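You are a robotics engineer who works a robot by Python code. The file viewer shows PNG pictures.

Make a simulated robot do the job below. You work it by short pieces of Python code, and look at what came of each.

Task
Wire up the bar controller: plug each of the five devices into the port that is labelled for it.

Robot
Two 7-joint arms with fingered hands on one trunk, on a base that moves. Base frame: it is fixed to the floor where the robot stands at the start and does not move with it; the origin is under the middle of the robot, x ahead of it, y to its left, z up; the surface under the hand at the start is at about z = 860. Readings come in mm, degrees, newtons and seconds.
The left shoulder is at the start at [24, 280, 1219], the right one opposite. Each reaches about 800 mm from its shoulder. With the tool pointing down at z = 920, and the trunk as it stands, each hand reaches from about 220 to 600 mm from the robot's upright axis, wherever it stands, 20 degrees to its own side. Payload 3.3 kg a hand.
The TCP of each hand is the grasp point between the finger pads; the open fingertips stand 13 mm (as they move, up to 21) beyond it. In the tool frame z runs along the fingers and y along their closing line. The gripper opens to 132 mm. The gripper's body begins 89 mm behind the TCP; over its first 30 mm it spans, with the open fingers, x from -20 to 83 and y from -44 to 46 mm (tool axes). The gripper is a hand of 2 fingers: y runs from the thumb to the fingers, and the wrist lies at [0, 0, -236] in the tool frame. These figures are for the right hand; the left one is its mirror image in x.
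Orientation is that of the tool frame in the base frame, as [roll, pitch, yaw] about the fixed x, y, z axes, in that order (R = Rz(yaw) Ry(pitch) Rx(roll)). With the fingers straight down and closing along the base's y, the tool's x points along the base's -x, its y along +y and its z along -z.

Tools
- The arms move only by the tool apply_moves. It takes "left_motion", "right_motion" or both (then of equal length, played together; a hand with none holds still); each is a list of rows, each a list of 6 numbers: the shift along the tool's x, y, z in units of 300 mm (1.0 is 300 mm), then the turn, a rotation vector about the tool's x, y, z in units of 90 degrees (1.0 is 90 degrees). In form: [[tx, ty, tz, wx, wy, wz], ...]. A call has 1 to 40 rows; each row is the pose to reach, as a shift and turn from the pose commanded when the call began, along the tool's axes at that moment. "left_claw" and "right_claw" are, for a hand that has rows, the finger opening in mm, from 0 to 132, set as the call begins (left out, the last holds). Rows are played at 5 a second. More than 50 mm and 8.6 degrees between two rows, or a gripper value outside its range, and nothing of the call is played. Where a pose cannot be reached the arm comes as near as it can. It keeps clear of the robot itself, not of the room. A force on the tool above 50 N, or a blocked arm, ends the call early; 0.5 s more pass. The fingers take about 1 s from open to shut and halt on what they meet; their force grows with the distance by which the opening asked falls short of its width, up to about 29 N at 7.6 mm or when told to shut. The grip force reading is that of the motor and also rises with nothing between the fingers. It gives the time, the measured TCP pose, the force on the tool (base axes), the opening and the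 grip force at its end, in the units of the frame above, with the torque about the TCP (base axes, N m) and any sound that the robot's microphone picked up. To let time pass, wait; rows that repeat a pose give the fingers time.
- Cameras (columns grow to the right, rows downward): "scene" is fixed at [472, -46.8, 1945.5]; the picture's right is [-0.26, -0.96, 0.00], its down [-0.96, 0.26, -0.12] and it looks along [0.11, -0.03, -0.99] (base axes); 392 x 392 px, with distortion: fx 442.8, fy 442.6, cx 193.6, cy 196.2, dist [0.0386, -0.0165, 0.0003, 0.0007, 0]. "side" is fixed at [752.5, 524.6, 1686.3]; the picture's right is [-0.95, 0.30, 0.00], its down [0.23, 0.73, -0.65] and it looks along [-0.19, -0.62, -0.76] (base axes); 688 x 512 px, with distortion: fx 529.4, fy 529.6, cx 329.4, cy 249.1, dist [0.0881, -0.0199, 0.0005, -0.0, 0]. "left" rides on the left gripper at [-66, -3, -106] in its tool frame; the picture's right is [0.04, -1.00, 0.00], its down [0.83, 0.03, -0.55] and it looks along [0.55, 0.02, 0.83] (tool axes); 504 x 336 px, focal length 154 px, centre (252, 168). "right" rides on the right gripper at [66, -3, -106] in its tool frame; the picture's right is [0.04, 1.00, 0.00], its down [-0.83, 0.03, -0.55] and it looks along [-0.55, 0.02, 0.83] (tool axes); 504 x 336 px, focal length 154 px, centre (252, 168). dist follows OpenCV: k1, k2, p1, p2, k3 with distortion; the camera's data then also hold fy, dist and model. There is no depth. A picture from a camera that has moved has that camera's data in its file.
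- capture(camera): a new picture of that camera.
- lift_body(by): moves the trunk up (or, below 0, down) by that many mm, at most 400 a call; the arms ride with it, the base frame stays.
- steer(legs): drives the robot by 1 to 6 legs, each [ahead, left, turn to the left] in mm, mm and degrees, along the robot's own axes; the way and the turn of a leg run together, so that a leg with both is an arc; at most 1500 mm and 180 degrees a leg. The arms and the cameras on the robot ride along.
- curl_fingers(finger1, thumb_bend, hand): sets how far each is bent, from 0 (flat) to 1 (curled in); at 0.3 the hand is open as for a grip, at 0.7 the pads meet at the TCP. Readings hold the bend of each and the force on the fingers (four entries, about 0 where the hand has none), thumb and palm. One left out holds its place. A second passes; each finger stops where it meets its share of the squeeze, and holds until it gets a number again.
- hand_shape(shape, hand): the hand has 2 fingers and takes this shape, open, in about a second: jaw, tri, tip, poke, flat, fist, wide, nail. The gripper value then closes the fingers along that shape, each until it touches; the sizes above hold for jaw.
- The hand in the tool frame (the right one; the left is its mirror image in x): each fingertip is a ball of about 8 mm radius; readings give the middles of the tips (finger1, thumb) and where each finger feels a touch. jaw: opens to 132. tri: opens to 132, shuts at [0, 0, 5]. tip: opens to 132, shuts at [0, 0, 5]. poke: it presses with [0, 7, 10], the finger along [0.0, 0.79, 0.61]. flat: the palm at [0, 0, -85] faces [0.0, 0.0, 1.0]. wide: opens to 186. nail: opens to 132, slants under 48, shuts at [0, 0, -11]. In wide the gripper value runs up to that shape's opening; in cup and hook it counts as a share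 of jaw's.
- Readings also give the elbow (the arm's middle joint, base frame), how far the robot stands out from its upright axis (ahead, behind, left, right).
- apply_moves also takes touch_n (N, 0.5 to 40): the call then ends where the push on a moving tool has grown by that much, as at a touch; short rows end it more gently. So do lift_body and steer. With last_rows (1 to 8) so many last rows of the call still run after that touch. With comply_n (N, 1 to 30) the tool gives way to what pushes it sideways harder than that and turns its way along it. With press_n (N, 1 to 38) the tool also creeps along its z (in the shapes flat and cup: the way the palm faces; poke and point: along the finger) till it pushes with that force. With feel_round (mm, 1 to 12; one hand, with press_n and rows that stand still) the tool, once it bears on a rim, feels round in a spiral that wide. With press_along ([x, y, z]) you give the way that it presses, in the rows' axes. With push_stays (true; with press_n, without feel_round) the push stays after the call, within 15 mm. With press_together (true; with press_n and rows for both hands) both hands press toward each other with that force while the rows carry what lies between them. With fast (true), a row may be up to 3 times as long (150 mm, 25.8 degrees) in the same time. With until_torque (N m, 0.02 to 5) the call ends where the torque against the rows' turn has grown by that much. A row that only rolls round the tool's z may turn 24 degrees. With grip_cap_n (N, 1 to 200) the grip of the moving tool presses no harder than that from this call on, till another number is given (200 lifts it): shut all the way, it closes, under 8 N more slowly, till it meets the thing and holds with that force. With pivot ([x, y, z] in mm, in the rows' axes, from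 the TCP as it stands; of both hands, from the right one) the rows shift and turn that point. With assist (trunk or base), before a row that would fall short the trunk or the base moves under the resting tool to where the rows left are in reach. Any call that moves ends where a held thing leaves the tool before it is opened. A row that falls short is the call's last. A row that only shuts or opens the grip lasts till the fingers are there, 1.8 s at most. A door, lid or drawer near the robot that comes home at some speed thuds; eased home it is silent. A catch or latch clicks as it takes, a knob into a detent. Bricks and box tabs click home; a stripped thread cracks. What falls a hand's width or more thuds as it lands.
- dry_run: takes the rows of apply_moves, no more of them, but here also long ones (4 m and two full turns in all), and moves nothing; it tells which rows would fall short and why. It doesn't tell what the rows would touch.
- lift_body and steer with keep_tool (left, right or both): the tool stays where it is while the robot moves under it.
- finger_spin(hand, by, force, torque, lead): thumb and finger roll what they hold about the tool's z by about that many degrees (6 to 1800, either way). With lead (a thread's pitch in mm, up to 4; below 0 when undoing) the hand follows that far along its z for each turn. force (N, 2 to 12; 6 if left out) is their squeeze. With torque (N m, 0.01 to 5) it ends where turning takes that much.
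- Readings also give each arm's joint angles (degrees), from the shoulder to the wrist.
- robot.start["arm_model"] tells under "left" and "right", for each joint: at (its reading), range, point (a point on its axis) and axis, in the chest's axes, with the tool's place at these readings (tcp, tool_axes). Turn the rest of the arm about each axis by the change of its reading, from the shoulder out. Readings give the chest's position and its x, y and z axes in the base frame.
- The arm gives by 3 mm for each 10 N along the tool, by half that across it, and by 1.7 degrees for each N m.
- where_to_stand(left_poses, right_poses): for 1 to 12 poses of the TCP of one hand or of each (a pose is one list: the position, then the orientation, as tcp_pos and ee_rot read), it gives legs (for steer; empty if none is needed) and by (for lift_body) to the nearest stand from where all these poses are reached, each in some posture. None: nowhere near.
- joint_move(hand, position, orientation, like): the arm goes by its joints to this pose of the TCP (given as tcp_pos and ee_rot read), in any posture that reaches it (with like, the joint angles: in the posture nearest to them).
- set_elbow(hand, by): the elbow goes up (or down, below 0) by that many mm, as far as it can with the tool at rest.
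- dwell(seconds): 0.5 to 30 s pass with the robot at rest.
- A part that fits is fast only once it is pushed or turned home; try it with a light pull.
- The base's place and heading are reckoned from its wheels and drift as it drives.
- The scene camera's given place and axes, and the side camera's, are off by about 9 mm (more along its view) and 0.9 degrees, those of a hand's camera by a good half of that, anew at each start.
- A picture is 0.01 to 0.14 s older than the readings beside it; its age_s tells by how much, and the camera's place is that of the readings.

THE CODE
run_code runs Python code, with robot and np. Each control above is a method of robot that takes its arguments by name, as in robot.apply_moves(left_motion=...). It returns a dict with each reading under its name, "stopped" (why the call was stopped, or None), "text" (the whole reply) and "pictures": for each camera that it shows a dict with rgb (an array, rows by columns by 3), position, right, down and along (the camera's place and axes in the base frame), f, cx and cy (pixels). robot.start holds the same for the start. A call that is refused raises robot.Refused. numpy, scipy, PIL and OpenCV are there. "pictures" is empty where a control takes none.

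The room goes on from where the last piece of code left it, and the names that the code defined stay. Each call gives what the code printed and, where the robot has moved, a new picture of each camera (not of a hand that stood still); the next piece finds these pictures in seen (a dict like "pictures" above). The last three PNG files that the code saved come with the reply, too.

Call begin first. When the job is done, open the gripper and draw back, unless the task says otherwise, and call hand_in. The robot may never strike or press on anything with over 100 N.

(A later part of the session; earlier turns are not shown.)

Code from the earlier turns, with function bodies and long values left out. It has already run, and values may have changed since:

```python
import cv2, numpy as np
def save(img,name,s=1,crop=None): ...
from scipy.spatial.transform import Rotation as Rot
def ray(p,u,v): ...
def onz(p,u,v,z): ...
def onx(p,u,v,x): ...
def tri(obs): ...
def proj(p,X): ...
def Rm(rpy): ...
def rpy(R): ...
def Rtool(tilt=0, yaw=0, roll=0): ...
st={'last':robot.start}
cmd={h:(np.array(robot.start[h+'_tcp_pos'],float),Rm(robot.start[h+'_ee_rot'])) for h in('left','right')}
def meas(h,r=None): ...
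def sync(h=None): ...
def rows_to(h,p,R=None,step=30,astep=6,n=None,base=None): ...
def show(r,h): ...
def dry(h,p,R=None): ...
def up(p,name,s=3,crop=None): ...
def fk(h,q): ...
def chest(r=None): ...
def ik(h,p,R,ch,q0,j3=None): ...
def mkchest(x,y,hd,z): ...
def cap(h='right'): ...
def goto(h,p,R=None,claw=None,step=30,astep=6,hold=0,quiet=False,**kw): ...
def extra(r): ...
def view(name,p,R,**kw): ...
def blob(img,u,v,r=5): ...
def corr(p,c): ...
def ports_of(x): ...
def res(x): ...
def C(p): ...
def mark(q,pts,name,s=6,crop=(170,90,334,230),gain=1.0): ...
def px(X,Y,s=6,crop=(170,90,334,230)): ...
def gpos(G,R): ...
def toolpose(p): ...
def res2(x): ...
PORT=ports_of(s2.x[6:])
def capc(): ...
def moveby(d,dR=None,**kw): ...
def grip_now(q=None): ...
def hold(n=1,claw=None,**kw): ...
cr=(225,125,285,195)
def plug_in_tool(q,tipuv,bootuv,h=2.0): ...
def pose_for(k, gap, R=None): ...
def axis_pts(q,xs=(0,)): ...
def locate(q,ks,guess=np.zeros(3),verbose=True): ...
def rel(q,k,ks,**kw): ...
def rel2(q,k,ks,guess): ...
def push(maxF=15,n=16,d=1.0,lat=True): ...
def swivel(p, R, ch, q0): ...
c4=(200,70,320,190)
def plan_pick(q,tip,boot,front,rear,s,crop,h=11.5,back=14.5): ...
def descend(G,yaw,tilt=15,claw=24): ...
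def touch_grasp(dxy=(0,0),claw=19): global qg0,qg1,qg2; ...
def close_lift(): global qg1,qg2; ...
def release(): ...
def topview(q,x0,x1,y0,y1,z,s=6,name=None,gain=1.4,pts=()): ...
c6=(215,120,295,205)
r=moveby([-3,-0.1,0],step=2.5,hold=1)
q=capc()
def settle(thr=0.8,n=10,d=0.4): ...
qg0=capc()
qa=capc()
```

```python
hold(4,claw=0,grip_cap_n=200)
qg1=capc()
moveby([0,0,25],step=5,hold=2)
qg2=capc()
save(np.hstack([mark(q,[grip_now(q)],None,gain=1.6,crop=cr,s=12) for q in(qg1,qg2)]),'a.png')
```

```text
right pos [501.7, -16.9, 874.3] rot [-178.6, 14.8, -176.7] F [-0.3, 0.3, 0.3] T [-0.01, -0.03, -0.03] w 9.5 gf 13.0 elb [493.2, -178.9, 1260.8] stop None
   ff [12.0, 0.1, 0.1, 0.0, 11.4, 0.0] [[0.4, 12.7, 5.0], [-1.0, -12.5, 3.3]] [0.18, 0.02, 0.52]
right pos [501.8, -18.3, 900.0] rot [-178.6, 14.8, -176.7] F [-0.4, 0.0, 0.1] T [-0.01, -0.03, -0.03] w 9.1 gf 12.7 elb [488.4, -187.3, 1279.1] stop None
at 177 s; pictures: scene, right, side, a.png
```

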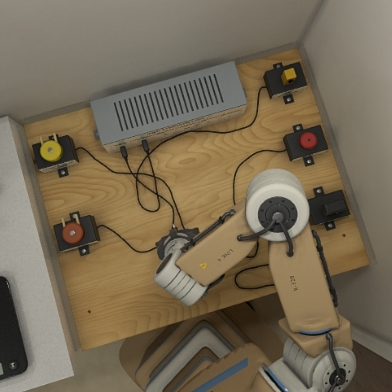

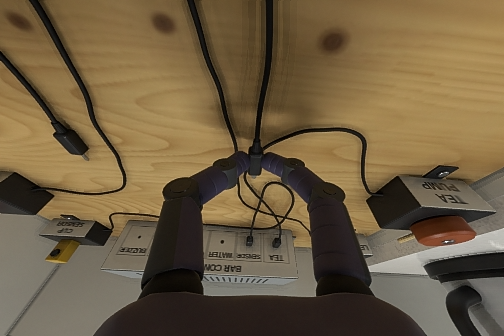

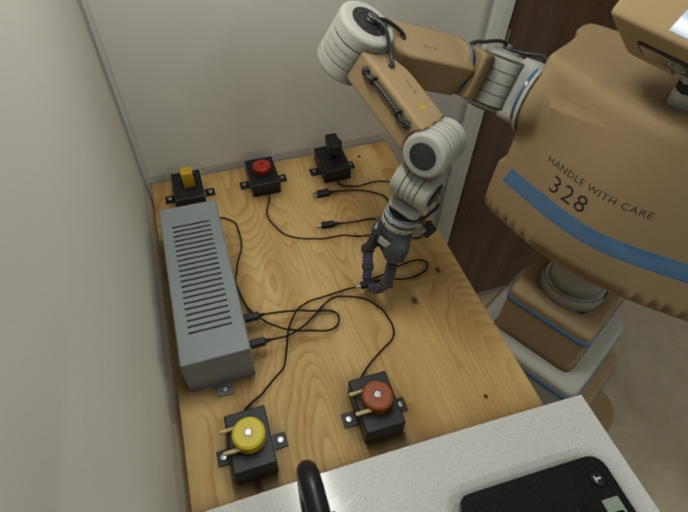

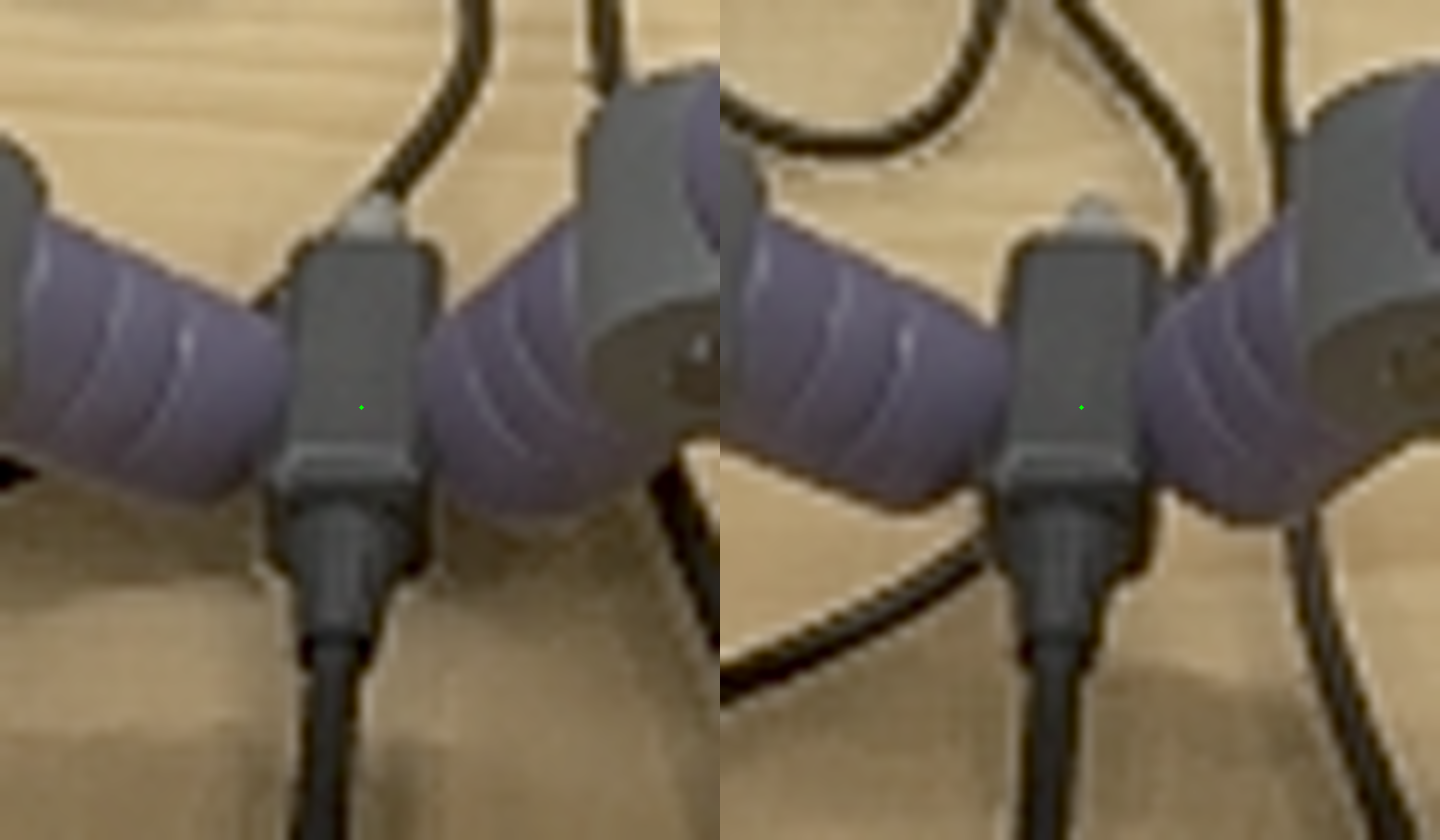

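```python
Tt,dt=plug_in_tool(qg1,px(373,228,12,cr),px(336,650,12,cr),h=2.0)
R=cmd['right'][1]; 
qq=qg2['tcp'][1]; d=qq@dt; R=Rot.from_euler('z',-np.arctan2(d[1],d[0])).as_matrix()@R
p,R=pose_for(4,16,R)
goto('right',(590,-50,908),R,step=20)
goto('right',p+[-35,12,4],R,step=20)
goto('right',p,R,step=12,hold=2)
q=capc(); print(q['tcp'][1]@dt)
mark(q,list(axis_pts(q))+list(PORT),'a.png',gain=1.4,crop=(150,110,430,220),s=6)
```

```text
tip-G [22.9   1.37 -2.  ] len 43.20530244504074 yaw 2.486794762634481
right pos [591.8, -48.2, 909.9] rot [-178.8, 14.9, -179.0] F [-0.1, -0.2, -0.6] T [0.01, 0.0, 0.02] w 9.1 gf 13.5 elb [489.6, -234.5, 1267.2] stop None
right pos [669.8, -157.6, 907.7] rot [-178.9, 14.9, -179.0] F [-0.1, -0.7, 0.1] T [0.02, -0.02, -0.01] w 9.1 gf 12.8 elb [475.7, -315.1, 1245.0] stop None
right pos [702.7, -168.5, 903.8] rot [-178.8, 14.9, -179.0] F [0.7, -0.1, -0.4] T [-0.03, -0.02, -0.02] w 9.1 gf 13.1 elb [483.0, -307.4, 1241.1] stop None
[1. 0. 0.]
at 183 s; pictures: scene, right, side, a.png
```

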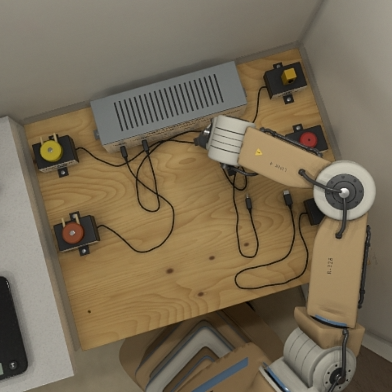

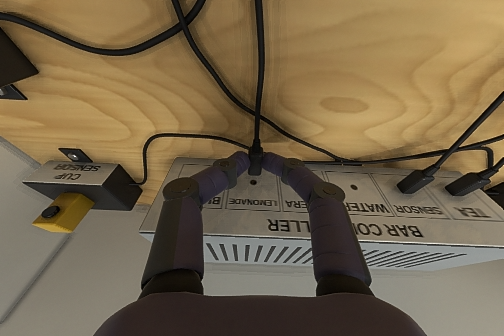

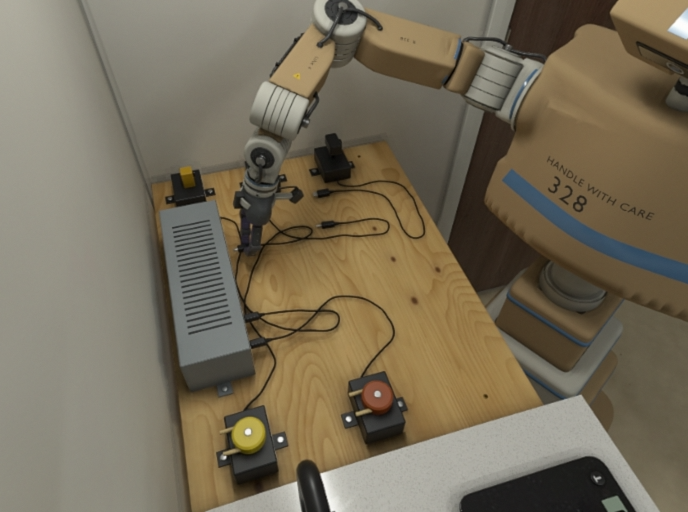

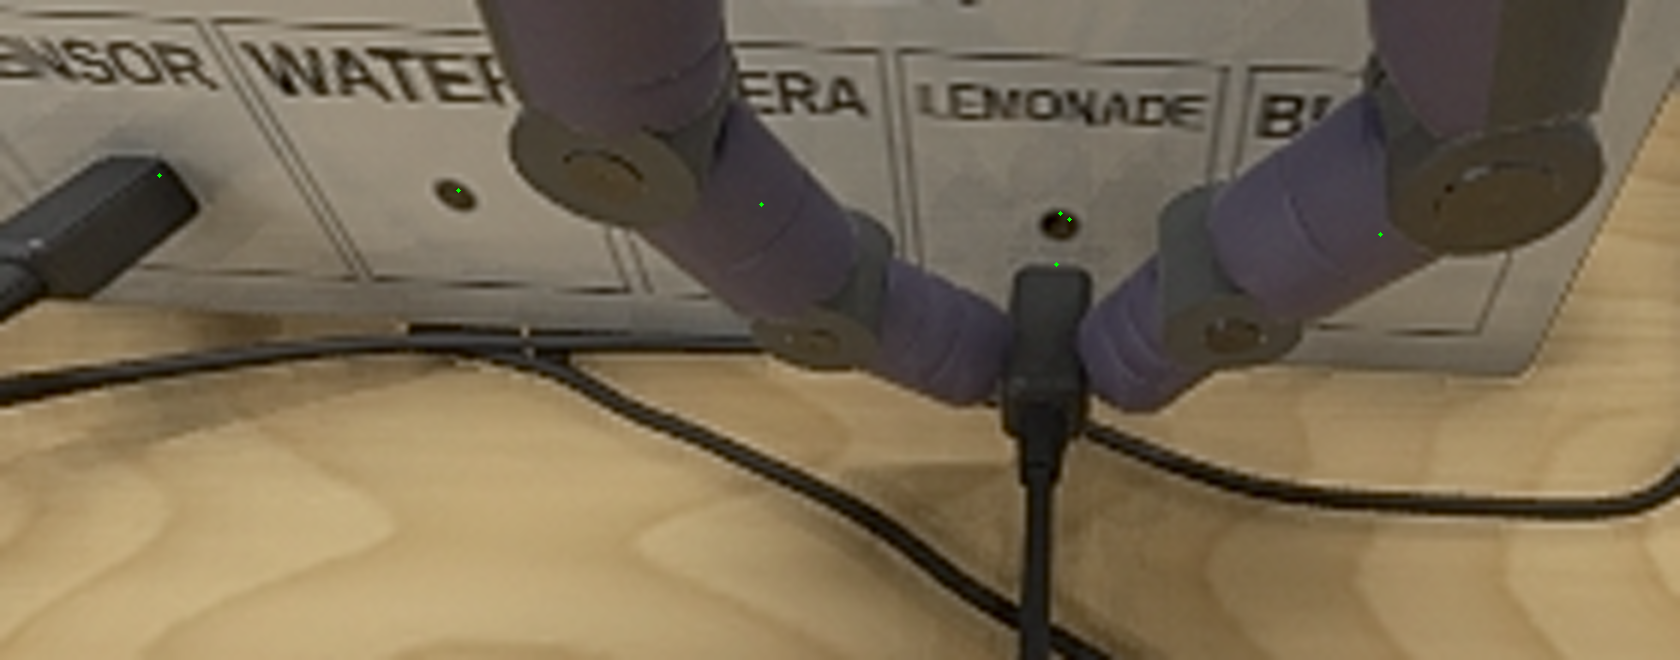

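```python
e,off=rel(q,4,[4,2])
moveby([e[0]-9,e[1],e[2]],step=4,hold=2)
q=capc(); e,off=rel(q,4,[4,2],guess=off)
a=mark(q,list(axis_pts(q))[:1],None,gain=1.4,crop=cr,s=12)
if abs(e[1])<1.5 and abs(e[2])<1.5:
    moveby([e[0]-5.5,e[1],e[2]],hold=1)
    push(4,9)
q=capc()
save(np.hstack([a,mark(q,[],None,gain=1.4,crop=cr,s=12)]),'a.png')
```

```text
offset [ 0.75  1.72 -1.92  0.03 -0.04] res [-0.  0.  0. -0.]
hole - tipcentre [14.44  0.26 -2.87]
right pos [709.3, -169.2, 900.1] rot [-178.8, 14.9, -179.1] F [0.0, -1.4, 0.6] T [0.0, 0.0, -0.01] w 9.1 gf 13.3 elb [482.4, -300.0, 1234.0] stop None
offset [-0.53  1.54 -0.87  0.01 -0.01] res [-0.  0.  0. -0.]
hole - tipcentre [8.39 0.83 1.34]
right pos [712.9, -168.1, 901.6] rot [-178.8, 14.9, -179.0] F [-0.2, -0.1, 0.3] T [-0.04, 0.0, -0.01] w 9.1 gf 13.0 elb [485.4, -298.8, 1239.7] stop None
0 [712.8, -168.3, 901.0] F [-0.21 -0.05 -0.12] [0.2, -0.6, -0.4] T [-0.03, -0.01, 0.0] w 9.1 12.9 0.4 -1.0 
1 [714.1, -169.3, 901.2] F [-0.25 -0.03  0.04] [-0.1, -0.8, 0.1] T [0.01, 0.01, 0.02] w 9.0 13.0 0.4 -1.0 
2 [715.1, -168.4, 901.8] F [-1.93 -1.37  0.39] [-2.0, -1.4, 0.4] T [-0.01, -0.01, -0.03] w 9.1 28.9 -0.7 0.4 
3 [715.7, -167.7, 901.9] F [-2.7  -1.53  0.18] [-3.6, -0.6, 0.4] T [0.0, 0.03, -0.03] w 9.3 28.6 -0.7 0.4 
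4 [717.6, -166.7, 900.4] F [-4.13 -1.74  0.66] [-3.6, -1.7, 0.5] T [0.0, 0.0, -0.05] w 9.3 28.6 -0.7 0.4
at 189 s; pictures: scene, right, side, a.png
```

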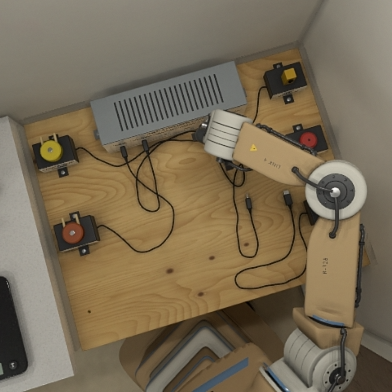

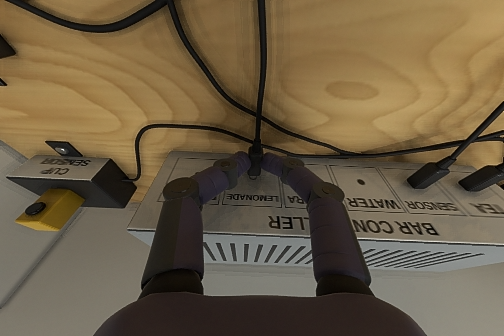

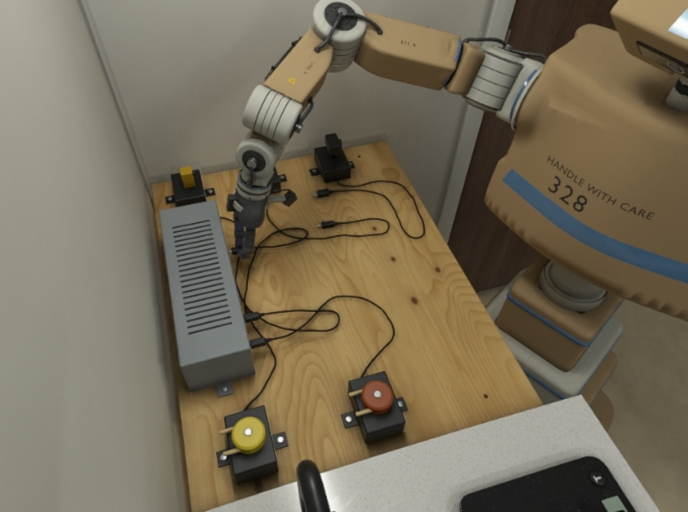

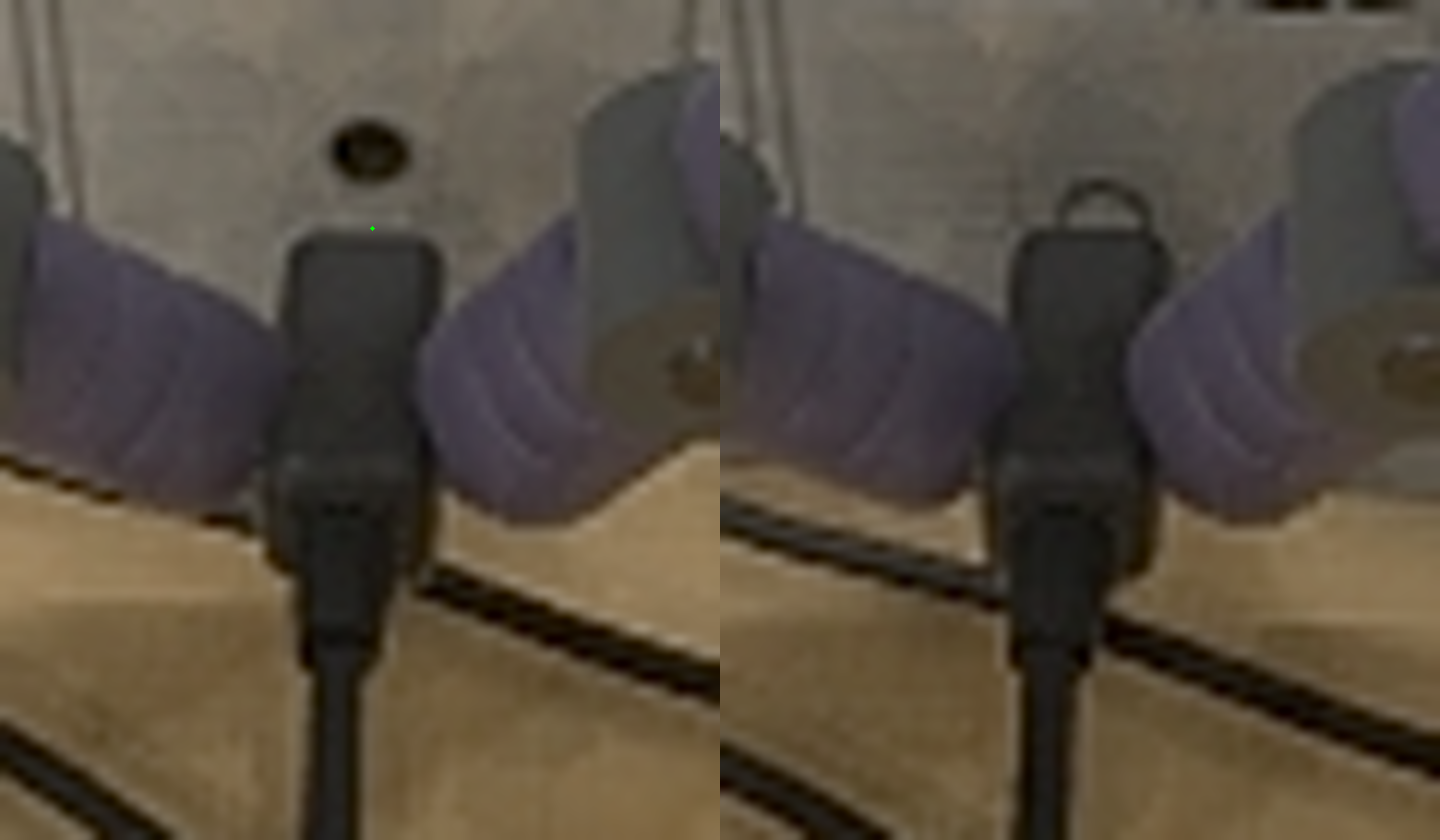

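```python
moveby([0,-1.0,0.2],quiet=True)
push(15.5,20)
q=capc(); mark(q,[],'a.png',gain=1.4,crop=cr,s=12)
```

```text
0 [717.9, -167.0, 900.4] F [-5.47 -0.82  0.28] [-4.9, 0.0, 0.6] T [-0.02, 0.04, -0.02] w 9.3 28.7 -0.7 0.4 
1 [716.6, -168.0, 901.0] F [-5.52 -0.39  1.23] [-5.7, -1.2, 0.6] T [-0.04, 0.06, -0.01] w 9.3 29.0 -0.7 0.4 
2 [718.1, -168.5, 899.6] F [-7.85 -0.13  1.22] [-7.7, -0.3, 1.6] T [0.0, 0.0, -0.01] w 9.4 29.1 -0.1 0.4 
3 [718.6, -168.7, 900.3] F [-9.89 -1.    1.2 ] [-9.2, -1.1, 1.9] T [0.0, 0.04, -0.01] w 9.4 28.8 -0.1 0.4 
4 [720.5, -169.1, 900.9] F [-11.14  -0.74   1.31] [-10.8, -1.2, 2.2] T [-0.04, 0.0, -0.04] w 9.4 28.6 -0.1 0.4 
5 [721.7, -169.4, 901.6] F [-10.12  -0.69   1.41] [-9.6, -0.5, 1.4] T [-0.02, 0.1, 0.02] w 9.4 29.5 -0.1 0.4 
6 [721.6, -169.5, 901.1] F [-9.23  0.    1.47] [-9.1, 0.3, 2.3] T [-0.01, 0.0, 0.0] w 9.4 28.8 -0.1 0.4 
7 [722.9, -168.4, 901.8] F [-8.69  0.27  0.91] [-8.5, 0.5, 1.2] T [0.0, 0.04, 0.07] w 9.4 28.8 -0.1 0.4 heard: snap
8 [723.6, -169.1, 900.9] F [-9.05 -0.55  1.55] [-8.8, -0.7, 0.4] T [0.01, 0.04, -0.04] w 9.4 29.3 -0.1 0.4 
9 [723.8, -168.4, 901.7] F [-9.82 -1.15  1.48] [-9.7, -1.2, 1.2] T [0.0, 0.01, 0.02] w 9.4 28.9 -0.1 0.4 
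10 [724.1, -168.4, 901.5] F [-12.1   -1.33   1.91] [-13.1, -1.5, 2.1] T [-0.04, 0.03, 0.04] w 9.7 29.1 -0.1 0.4 
11 [724.3, -168.5, 901.5] F [-15.59  -1.36   2.66] [-15.3, -1.4, 2.3] T [0.0, 0.03, -0.02] w 9.7 28.9 -0.1 0.4
at 198 s; pictures: scene, right, side, a.png
```

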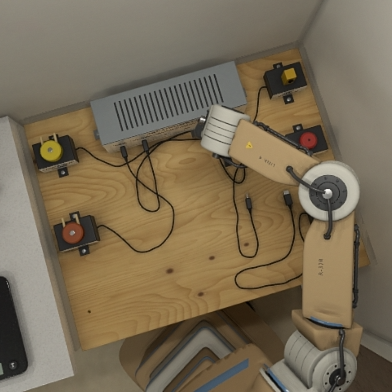

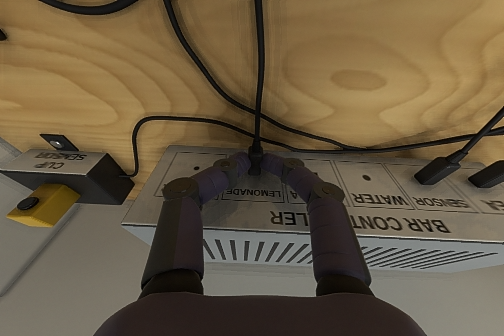

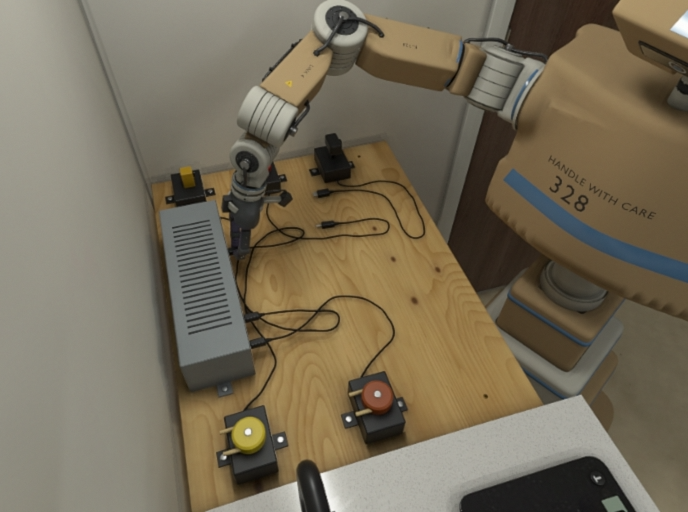

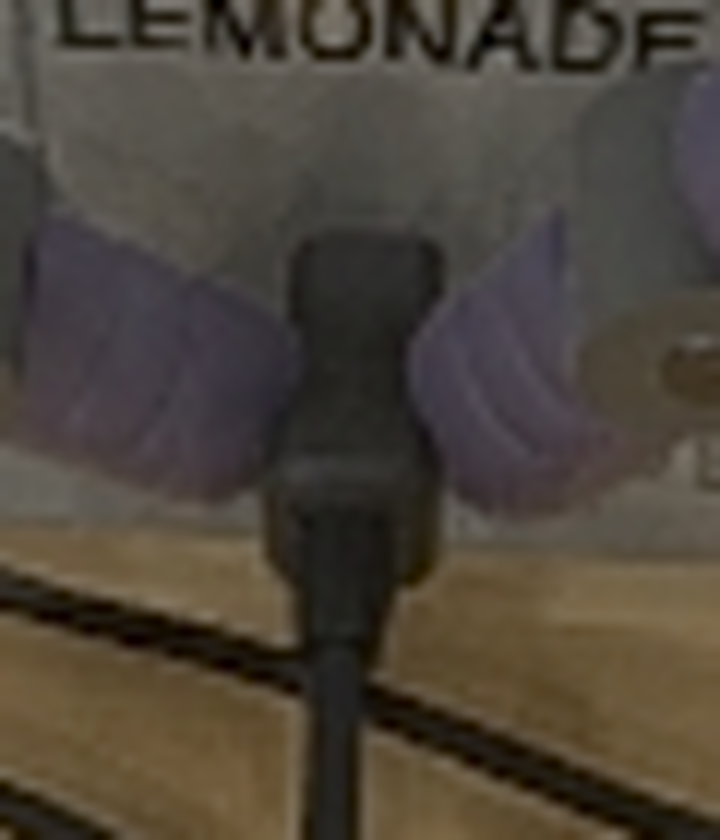

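```python
push(19,1)
release()
goto('right',(690,-114,935),Rtool(30,0),quiet=True,claw=60,hold=3)
print(dry('right',(725,-114,930),Rtool(45,0)))
```

```text
0 [725.5, -169.4, 901.4] F [-18.2   -0.81   2.41] [-19.1, -0.9, 2.2] T [0.01, 0.07, 0.01] w 9.8 29.0 -0.1 0.4 
right pos [725.0, -169.4, 901.5] rot [-178.5, 14.6, -178.8] F [-9.7, 0.2, 0.8] T [0.0, 0.08, 0.02] w 9.7 gf 28.5 elb [488.5, -287.0, 1234.6] stop None
right pos [724.3, -169.4, 902.6] rot [-178.5, 14.5, -178.8] F [-0.2, -0.8, -0.1] T [0.01, -0.01, -0.02] w 20.6 gf 0.0 elb [489.5, -289.7, 1238.7] stop None
   ff [0.0, 0.0, 0.0, 0.0, 0.1, 0.0] [[-0.1, 18.9, 6.0], [-0.1, -18.5, 4.4]] [-0.63, 0.46, 0.19]
right pos [719.2, -167.6, 933.8] rot [-178.6, 15.0, -178.9] F [0.0, -0.4, 0.0] T [-0.01, -0.01, 0.04] w 20.5 gf 0.0 elb [481.6, -293.8, 1249.2] stop None
every row is in reach
right fingertips at the last pose, as now bent (base frame): [[732.0, -75.0, 926.0], [731.0, -152.0, 927.0]]
at 205 s; pictures: scene, right, side
```

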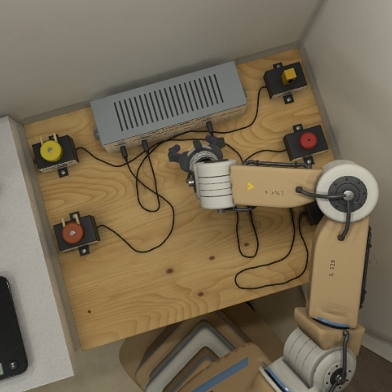

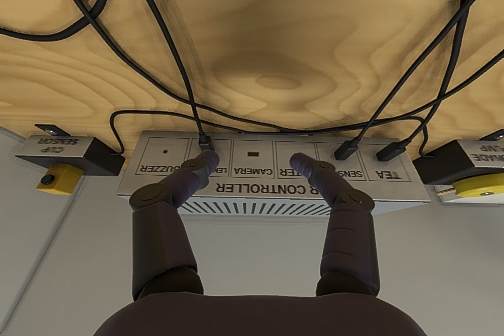

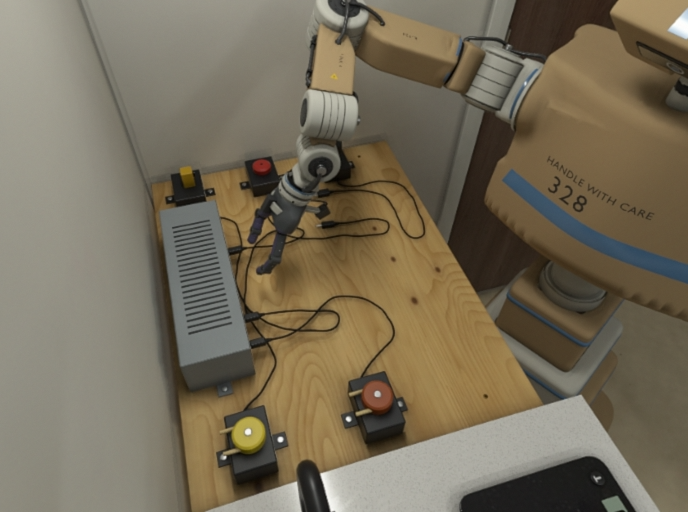

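```python
goto('right',(716,-105,918),Rtool(50,0),hold=2,step=15)
q=capc()
def faceview(q,y0,y1,z0,z1,x=742.2,s=20,gain=1.8):
    zs=z1-(np.arange(int((z1-z0)*s))+.5)/s; ys=y1-(np.arange(int((y1-y0)*s))+.5)/s
    Z,Y=np.meshgrid(zs,ys,indexing='ij'); D=np.stack([np.full_like(Z,x),Y,Z],-1)-q['position']
    w=D@q['along']; u=q['cx']+q['f']*(D@q['right'])/w-.5; v=q['cy']+q['f']*(D@q['down'])/w-.5
    im=cv2.remap(q['rgb'],u.astype(np.float32),v.astype(np.float32),cv2.INTER_CUBIC)
    return np.ascontiguousarray(((im/255.)**(1/gain)*255).astype(np.uint8))
save(faceview(q,-139,-89,880,910),'a.png'); print(q['position'])
qusb=q
```

```text
right pos [718.5, -103.5, 918.4] rot [179.9, 49.8, 179.9] F [0.2, 1.0, 0.2] T [-0.04, -0.02, 0.02] w 59.4 gf 0.1 elb [492.3, -290.5, 1216.0] stop None
[ 591.8  -108.65  935.38]
at 206 s; pictures: scene, right, side, a.png
```

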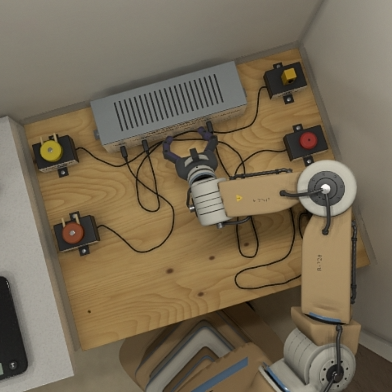

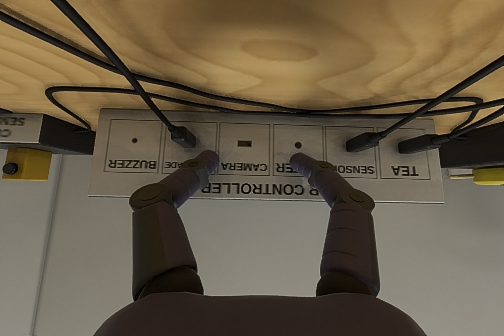

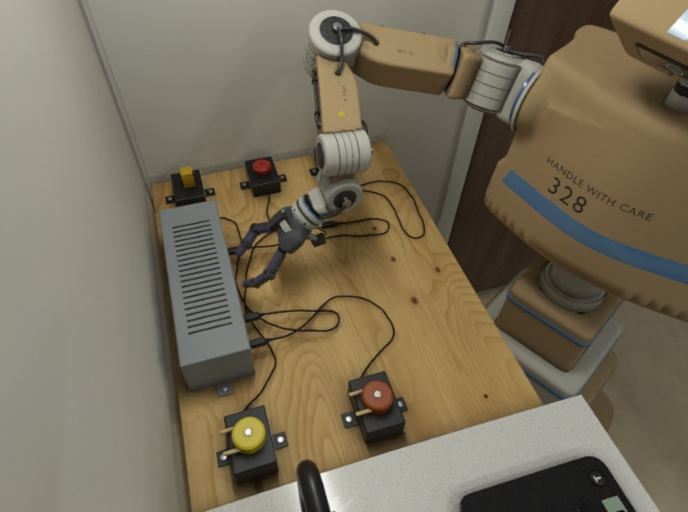

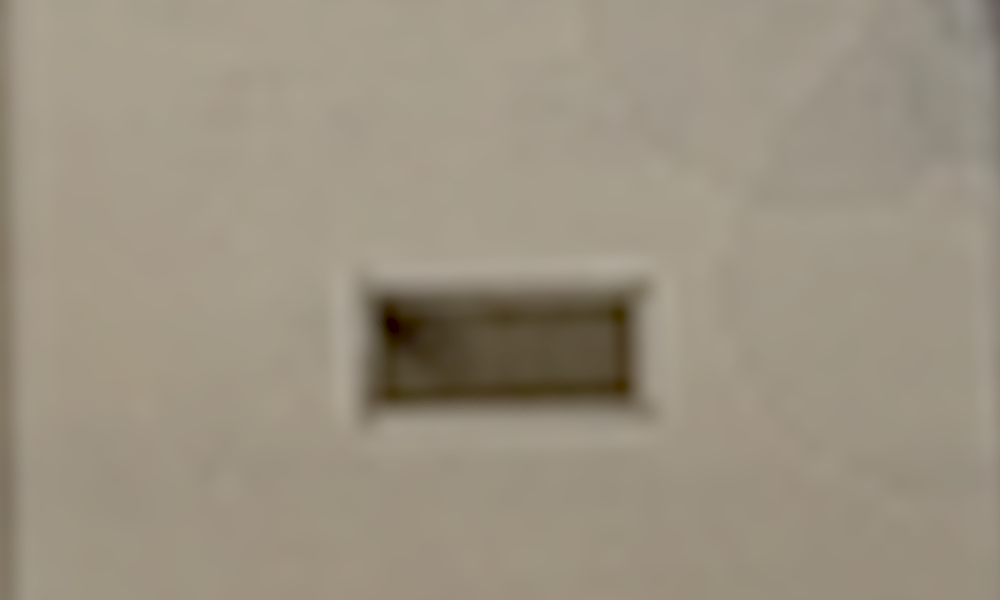

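```python
goto('right',(670,-100,965),Rtool(35,0),quiet=True,claw=26)
goto('right',(560,-90,980),Rtool(15,0),hold=1)
pl=cap('left'); save(pl['rgb'],'a.png',3)
for uv in((207,208),(124,185),(68,182),(46,180),(280,200)): print(uv,onz(pl,*uv,0))
print(st['last']['robot x, y, heading'],st['last']['left_tcp_pos'],st['last']['left_elbow'])
qn=np.array(st['last']['right_joint angles'])
for nm,ch in (('A',mkchest(-90,125,29,1160)),('B',mkchest(-60,150,20,1160))):
    print(nm)
    for p in((520,-210,875),(505,-303,875),(530,-300,920)):
        print('  ',p,swivel(p,Rtool(15),ch,qn))
```

```text
right pos [564.3, -91.0, 978.1] rot [-179.8, 15.2, -179.7] F [0.1, -0.1, 0.1] T [-0.01, -0.02, -0.02] w 25.8 gf 0.0 elb [453.9, -294.1, 1306.3] stop None
(207, 208) [-1273.31   325.29     0.  ]
(124, 185) [-1328.38  1243.43     0.  ]
(68, 182) [-1553.2   1782.07     0.  ]
(46, 180) [-1626.17  1987.26     0.  ]
(280, 200) [-756.66 -396.48    0.  ]
[62.1, 32.4, 29.2] [203.7, 455.0, 1183.4] [-9.4, 402.3, 1431.9]
A
   (520, -210, 875) [(-75, [271.0, -315.0, 1181.0]), (-83, [272.0, -315.0, 1155.0])]
   (505, -303, 875) [(-30, [250.0, -301.0, 1281.0]), (-45, [239.0, -324.0, 1253.0]), (-60, [233.0, -341.0, 1217.0]), (-75, [231.0, -349.0, 1174.0]), (-83, [233.0, -348.0, 1149.0])]
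   (530, -300, 920) [(-83, [255.0, -329.0, 1190.0])]
B
   (520, -210, 875) [(-60, [267.0, -297.0, 1225.0]), (-75, [267.0, -308.0, 1180.0]), (-83, [268.0, -307.0, 1154.0])]
   (505, -303, 875) [(-75, [229.0, -341.0, 1173.0]), (-83, [231.0, -339.0, 1148.0])]
   (530, -300, 920) [(-75, [250.0, -319.0, 1211.0]), (-83, [253.0, -319.0, 1189.0])]
at 208 s; pictures: scene, right, side, a.png
```

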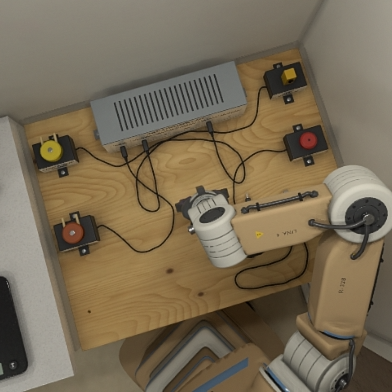

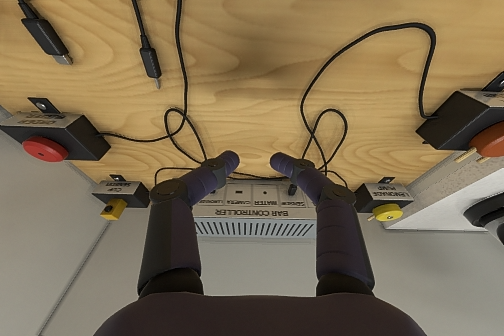

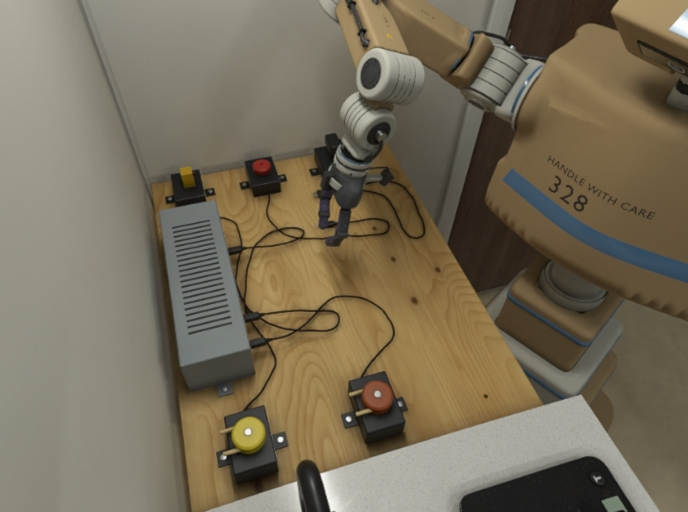

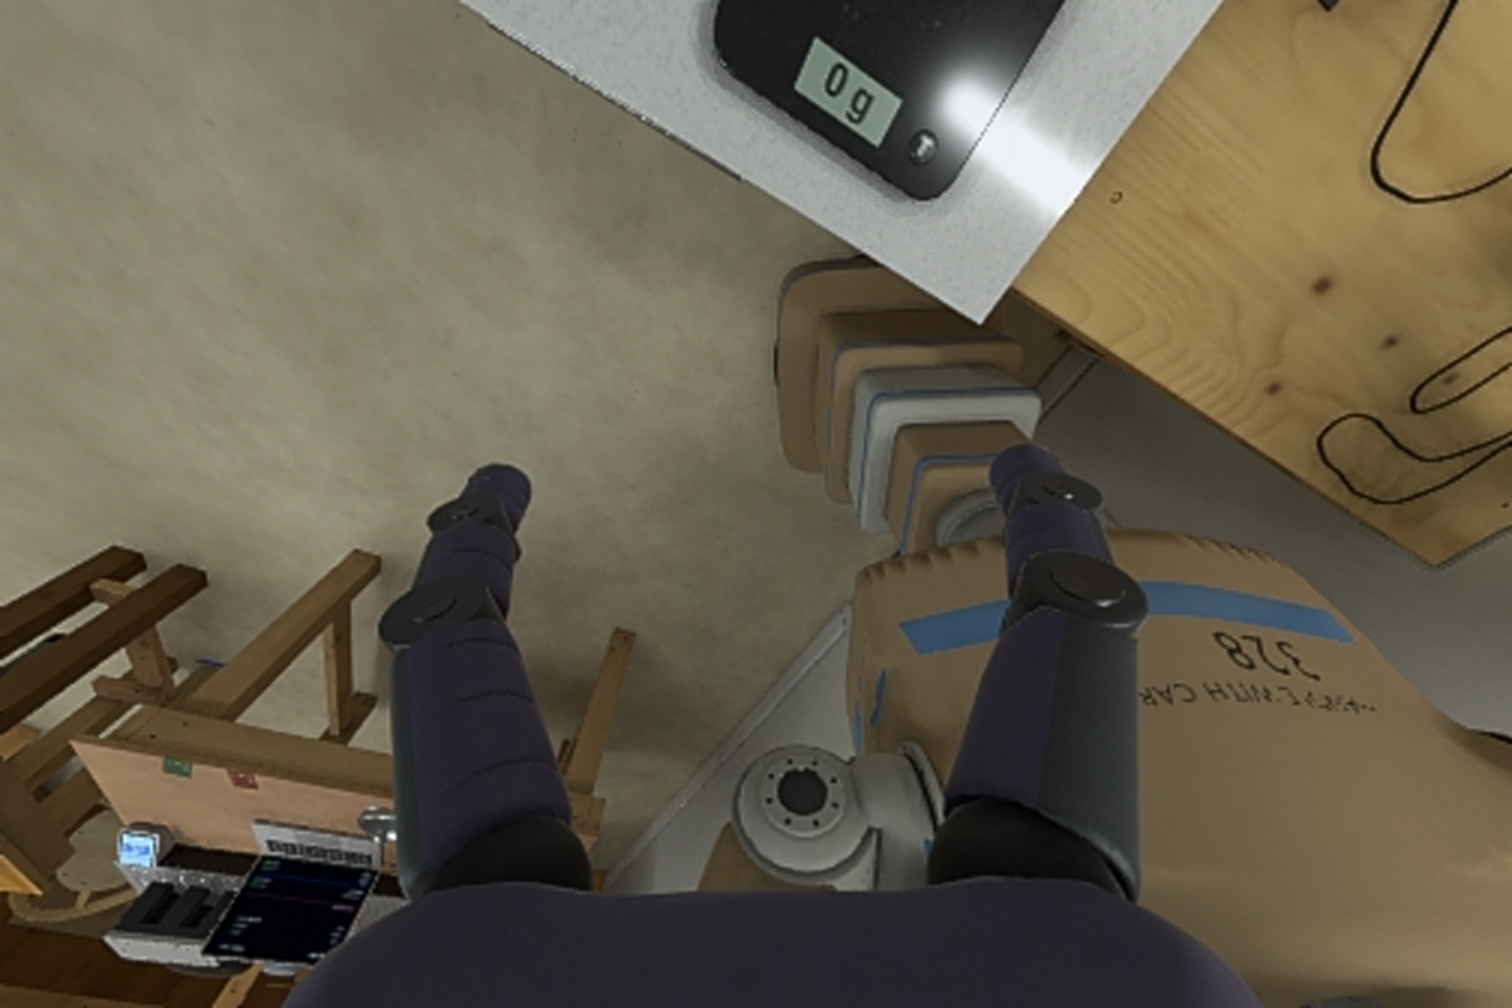

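```python
r=robot.steer(legs=[[-88,155,0]],keep_tool='right'); st['last']=r; sync()
print(extra(r),r['robot x, y, heading']); show(r,'right')
print(dry('right',(545,-205,915),Rtool(15,0)))
goto('right',(550,-150,945),Rtool(15,0))
goto('right',(545,-205,915),Rtool(15,0),hold=2)
q=capc(); mark(q,[],'a.png',gain=1.5,crop=c4,s=9)
```

```text
[-88.1, 125.8, 29.1]
right pos [568.0, -90.5, 978.0] rot [-179.9, 15.0, -179.7] F [0.1, -0.1, -0.7] T [-0.03, 0.01, 0.02] w 25.9 gf 0.0 elb [316.9, -208.1, 1281.6] stop None
every row is in reach
right fingertips at the last pose, as now bent (base frame): [[546.0, -185.0, 911.0], [546.0, -227.0, 911.0]]
right pos [548.1, -149.7, 945.7] rot [179.9, 15.1, 179.8] F [0.2, -1.1, 0.4] T [0.0, -0.01, -0.01] w 25.9 gf 0.1 elb [302.0, -265.1, 1248.1] stop None
right pos [542.9, -205.5, 917.0] rot [179.9, 15.1, 179.8] F [-0.3, -0.9, -0.3] T [0.0, 0.0, -0.01] w 25.9 gf 0.1 elb [283.5, -299.1, 1220.1] stop None
at 216 s; pictures: scene, right, left, side, a.png
```

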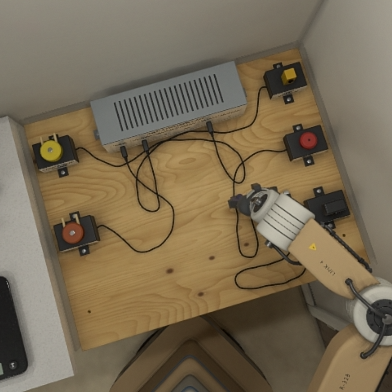

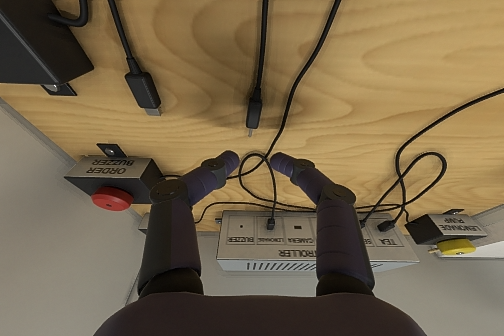

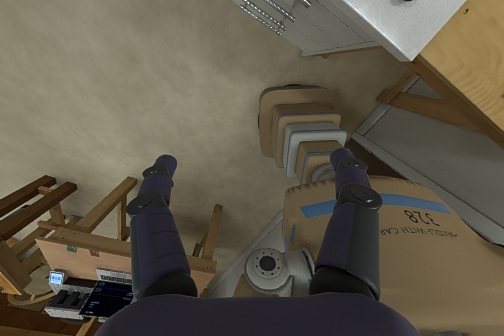

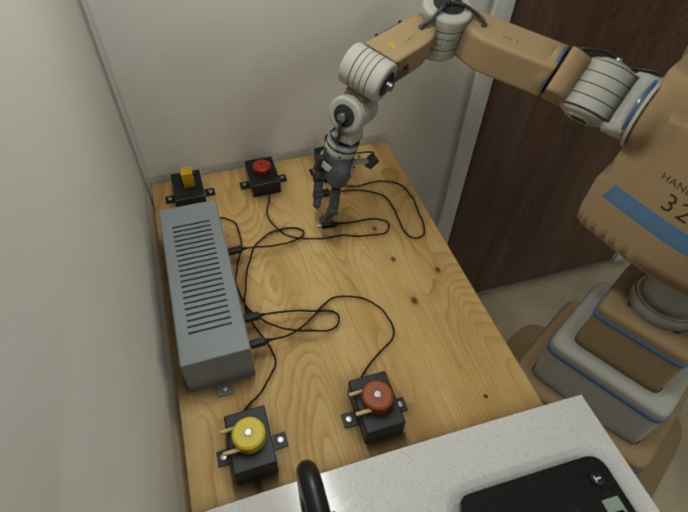

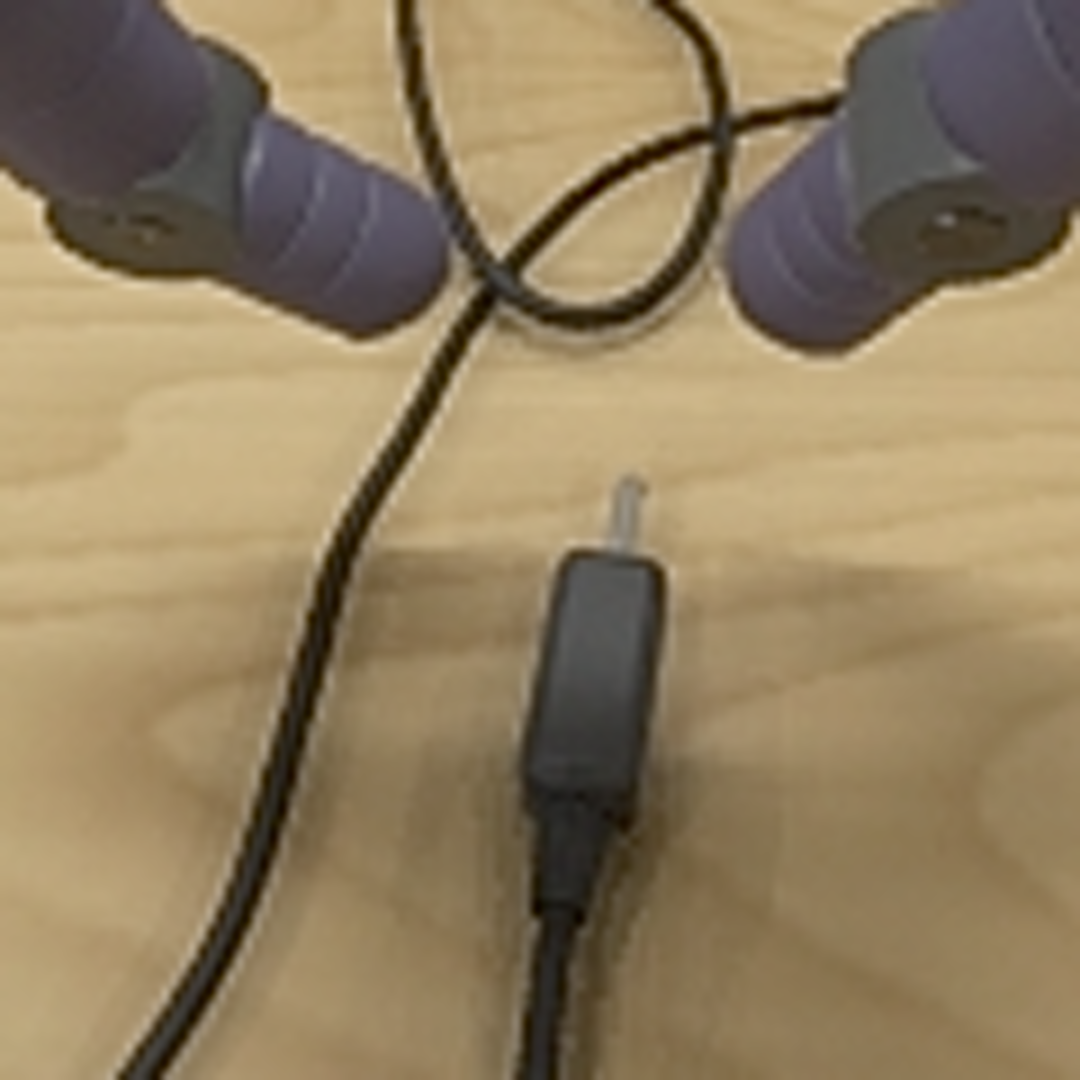

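```python
G4,yaw4=plan_pick(q,(632,487),(558,910),(615,555),(585,768),9,c4)
descend(G4,yaw4,claw=21)
q=capc(); mark(q,[grip_now(q),G4],'a.png',gain=1.6,crop=cr,s=12)
```

```text
T [ 549.82 -209.7   867.75] B [ 501.3  -203.76  867.75] yaw -6.980851185477794 rear,front,tip from boot 11.405488882078414 35.71823370602985 48.8779182368601 G [ 522.36 -206.34  867.75]
right pos [523.5, -205.8, 885.4] rot [-179.9, 14.8, 173.4] F [-0.7, -0.6, -0.3] T [-0.01, -0.01, 0.01] w 20.8 gf 0.0 elb [280.4, -308.4, 1201.9] stop None
now [ 525.1  -205.9   880.16]
at 217 s; pictures: scene, right, side, a.png
```

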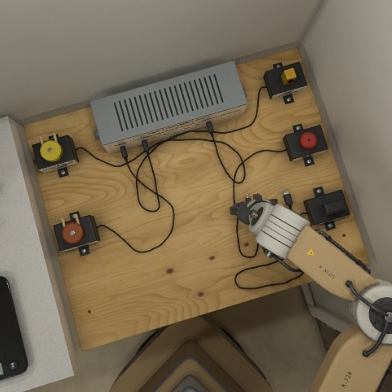

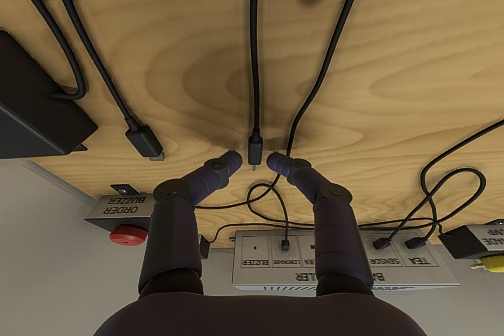

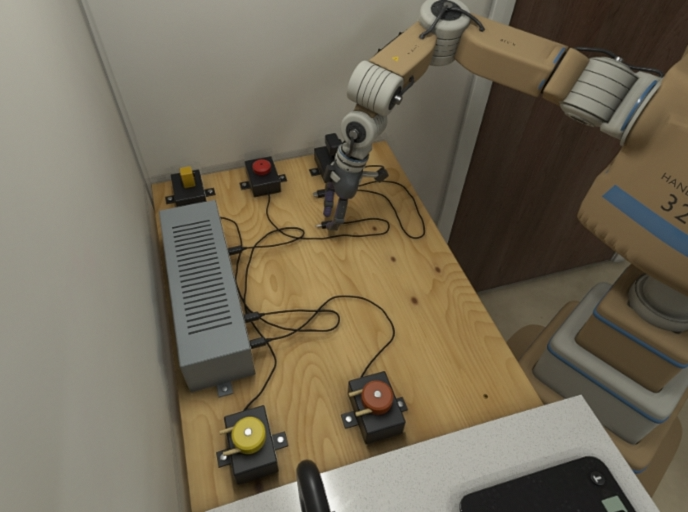

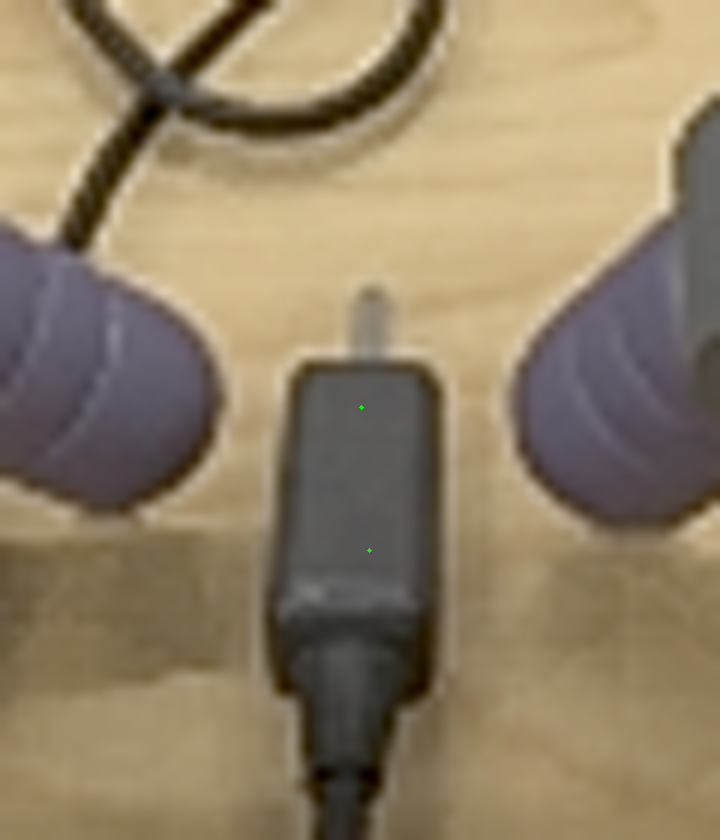

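```python
moveby([-1.5,0.3,-7],claw=19,hold=2); print(grip_now())
settle(n=14,d=0.5)
print(grip_now())
close_lift()
```

```text
right pos [520.4, -207.1, 879.6] rot [-180.0, 14.8, 173.3] F [0.8, 0.0, -0.1] T [0.02, 0.01, 0.0] w 19.2 gf 0.0 elb [278.9, -313.0, 1197.6] stop None
[ 523.53 -207.15  873.31]
0 [522.3, -206.4, 878.4] [0.0, 0.0, 0.0, 0.0, 0.0, 0.1] [0.1, -0.8, -0.5]
1 [522.3, -206.4, 878.4] [0.0, 0.1, 0.0, 0.0, 0.1, 0.1] [0.4, 0.2, 0.5]
2 [521.8, -206.3, 877.0] [0.1, 0.0, 0.0, 0.1, 0.0, 0.0] [-0.5, 0.2, 0.0]
3 [521.7, -206.4, 876.9] [0.0, 0.0, 0.1, 0.0, 0.0, 0.0] [0.2, -0.4, -0.4]
4 [521.7, -206.4, 876.9] [0.0, 0.1, 0.0, 0.0, 0.0, 0.1] [0.7, 0.5, -1.1]
5 [521.7, -206.3, 876.9] [0.0, 0.0, 0.0, 0.0, 0.0, 0.0] [0.3, -0.4, 0.1]
6 [521.3, -205.6, 875.8] [0.1, 0.0, 0.0, 0.0, 0.0, 0.1] [0.4, 0.0, 0.3]
7 [521.8, -205.9, 875.6] [0.3, 0.1, 0.0, 0.0, 0.6, 0.0] [-0.1, 0.6, 0.1]
[ 522.35 -206.14  869.61]
right pos [522.0, -206.0, 875.3] rot [-179.9, 14.8, 173.4] F [-0.4, 0.0, -0.4] T [-0.01, 0.0, 0.01] w 11.0 gf 2.8 elb [278.5, -311.4, 1195.1] stop None
   ff [6.1, 0.1, 0.1, 0.0, 6.5, 0.0] [[0.1, 11.6, 4.5], [0.8, -12.6, 3.6]] [-0.18, -0.17, 1.15]
right pos [521.8, -206.1, 875.4] rot [-179.9, 14.8, 173.4] F [-0.4, -0.1, 0.3] T [-0.04, -0.01, 0.01] w 9.2 gf 13.4 elb [278.5, -311.4, 1195.1] stop None
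   ff [11.8, 0.0, 0.0, 0.1, 12.2, 0.0] [[0.1, 11.6, 4.5], [0.1, -12.1, 3.3]] [0.25, 0.05, 0.32]
right pos [522.6, -206.3, 898.6] rot [-180.0, 14.8, 173.4] F [0.1, -0.5, -0.7] T [0.01, 0.01, 0.02] w 9.2 gf 13.0 elb [277.7, -311.4, 1201.4] stop None
at 225 s; pictures: scene, right, side, a.png
```

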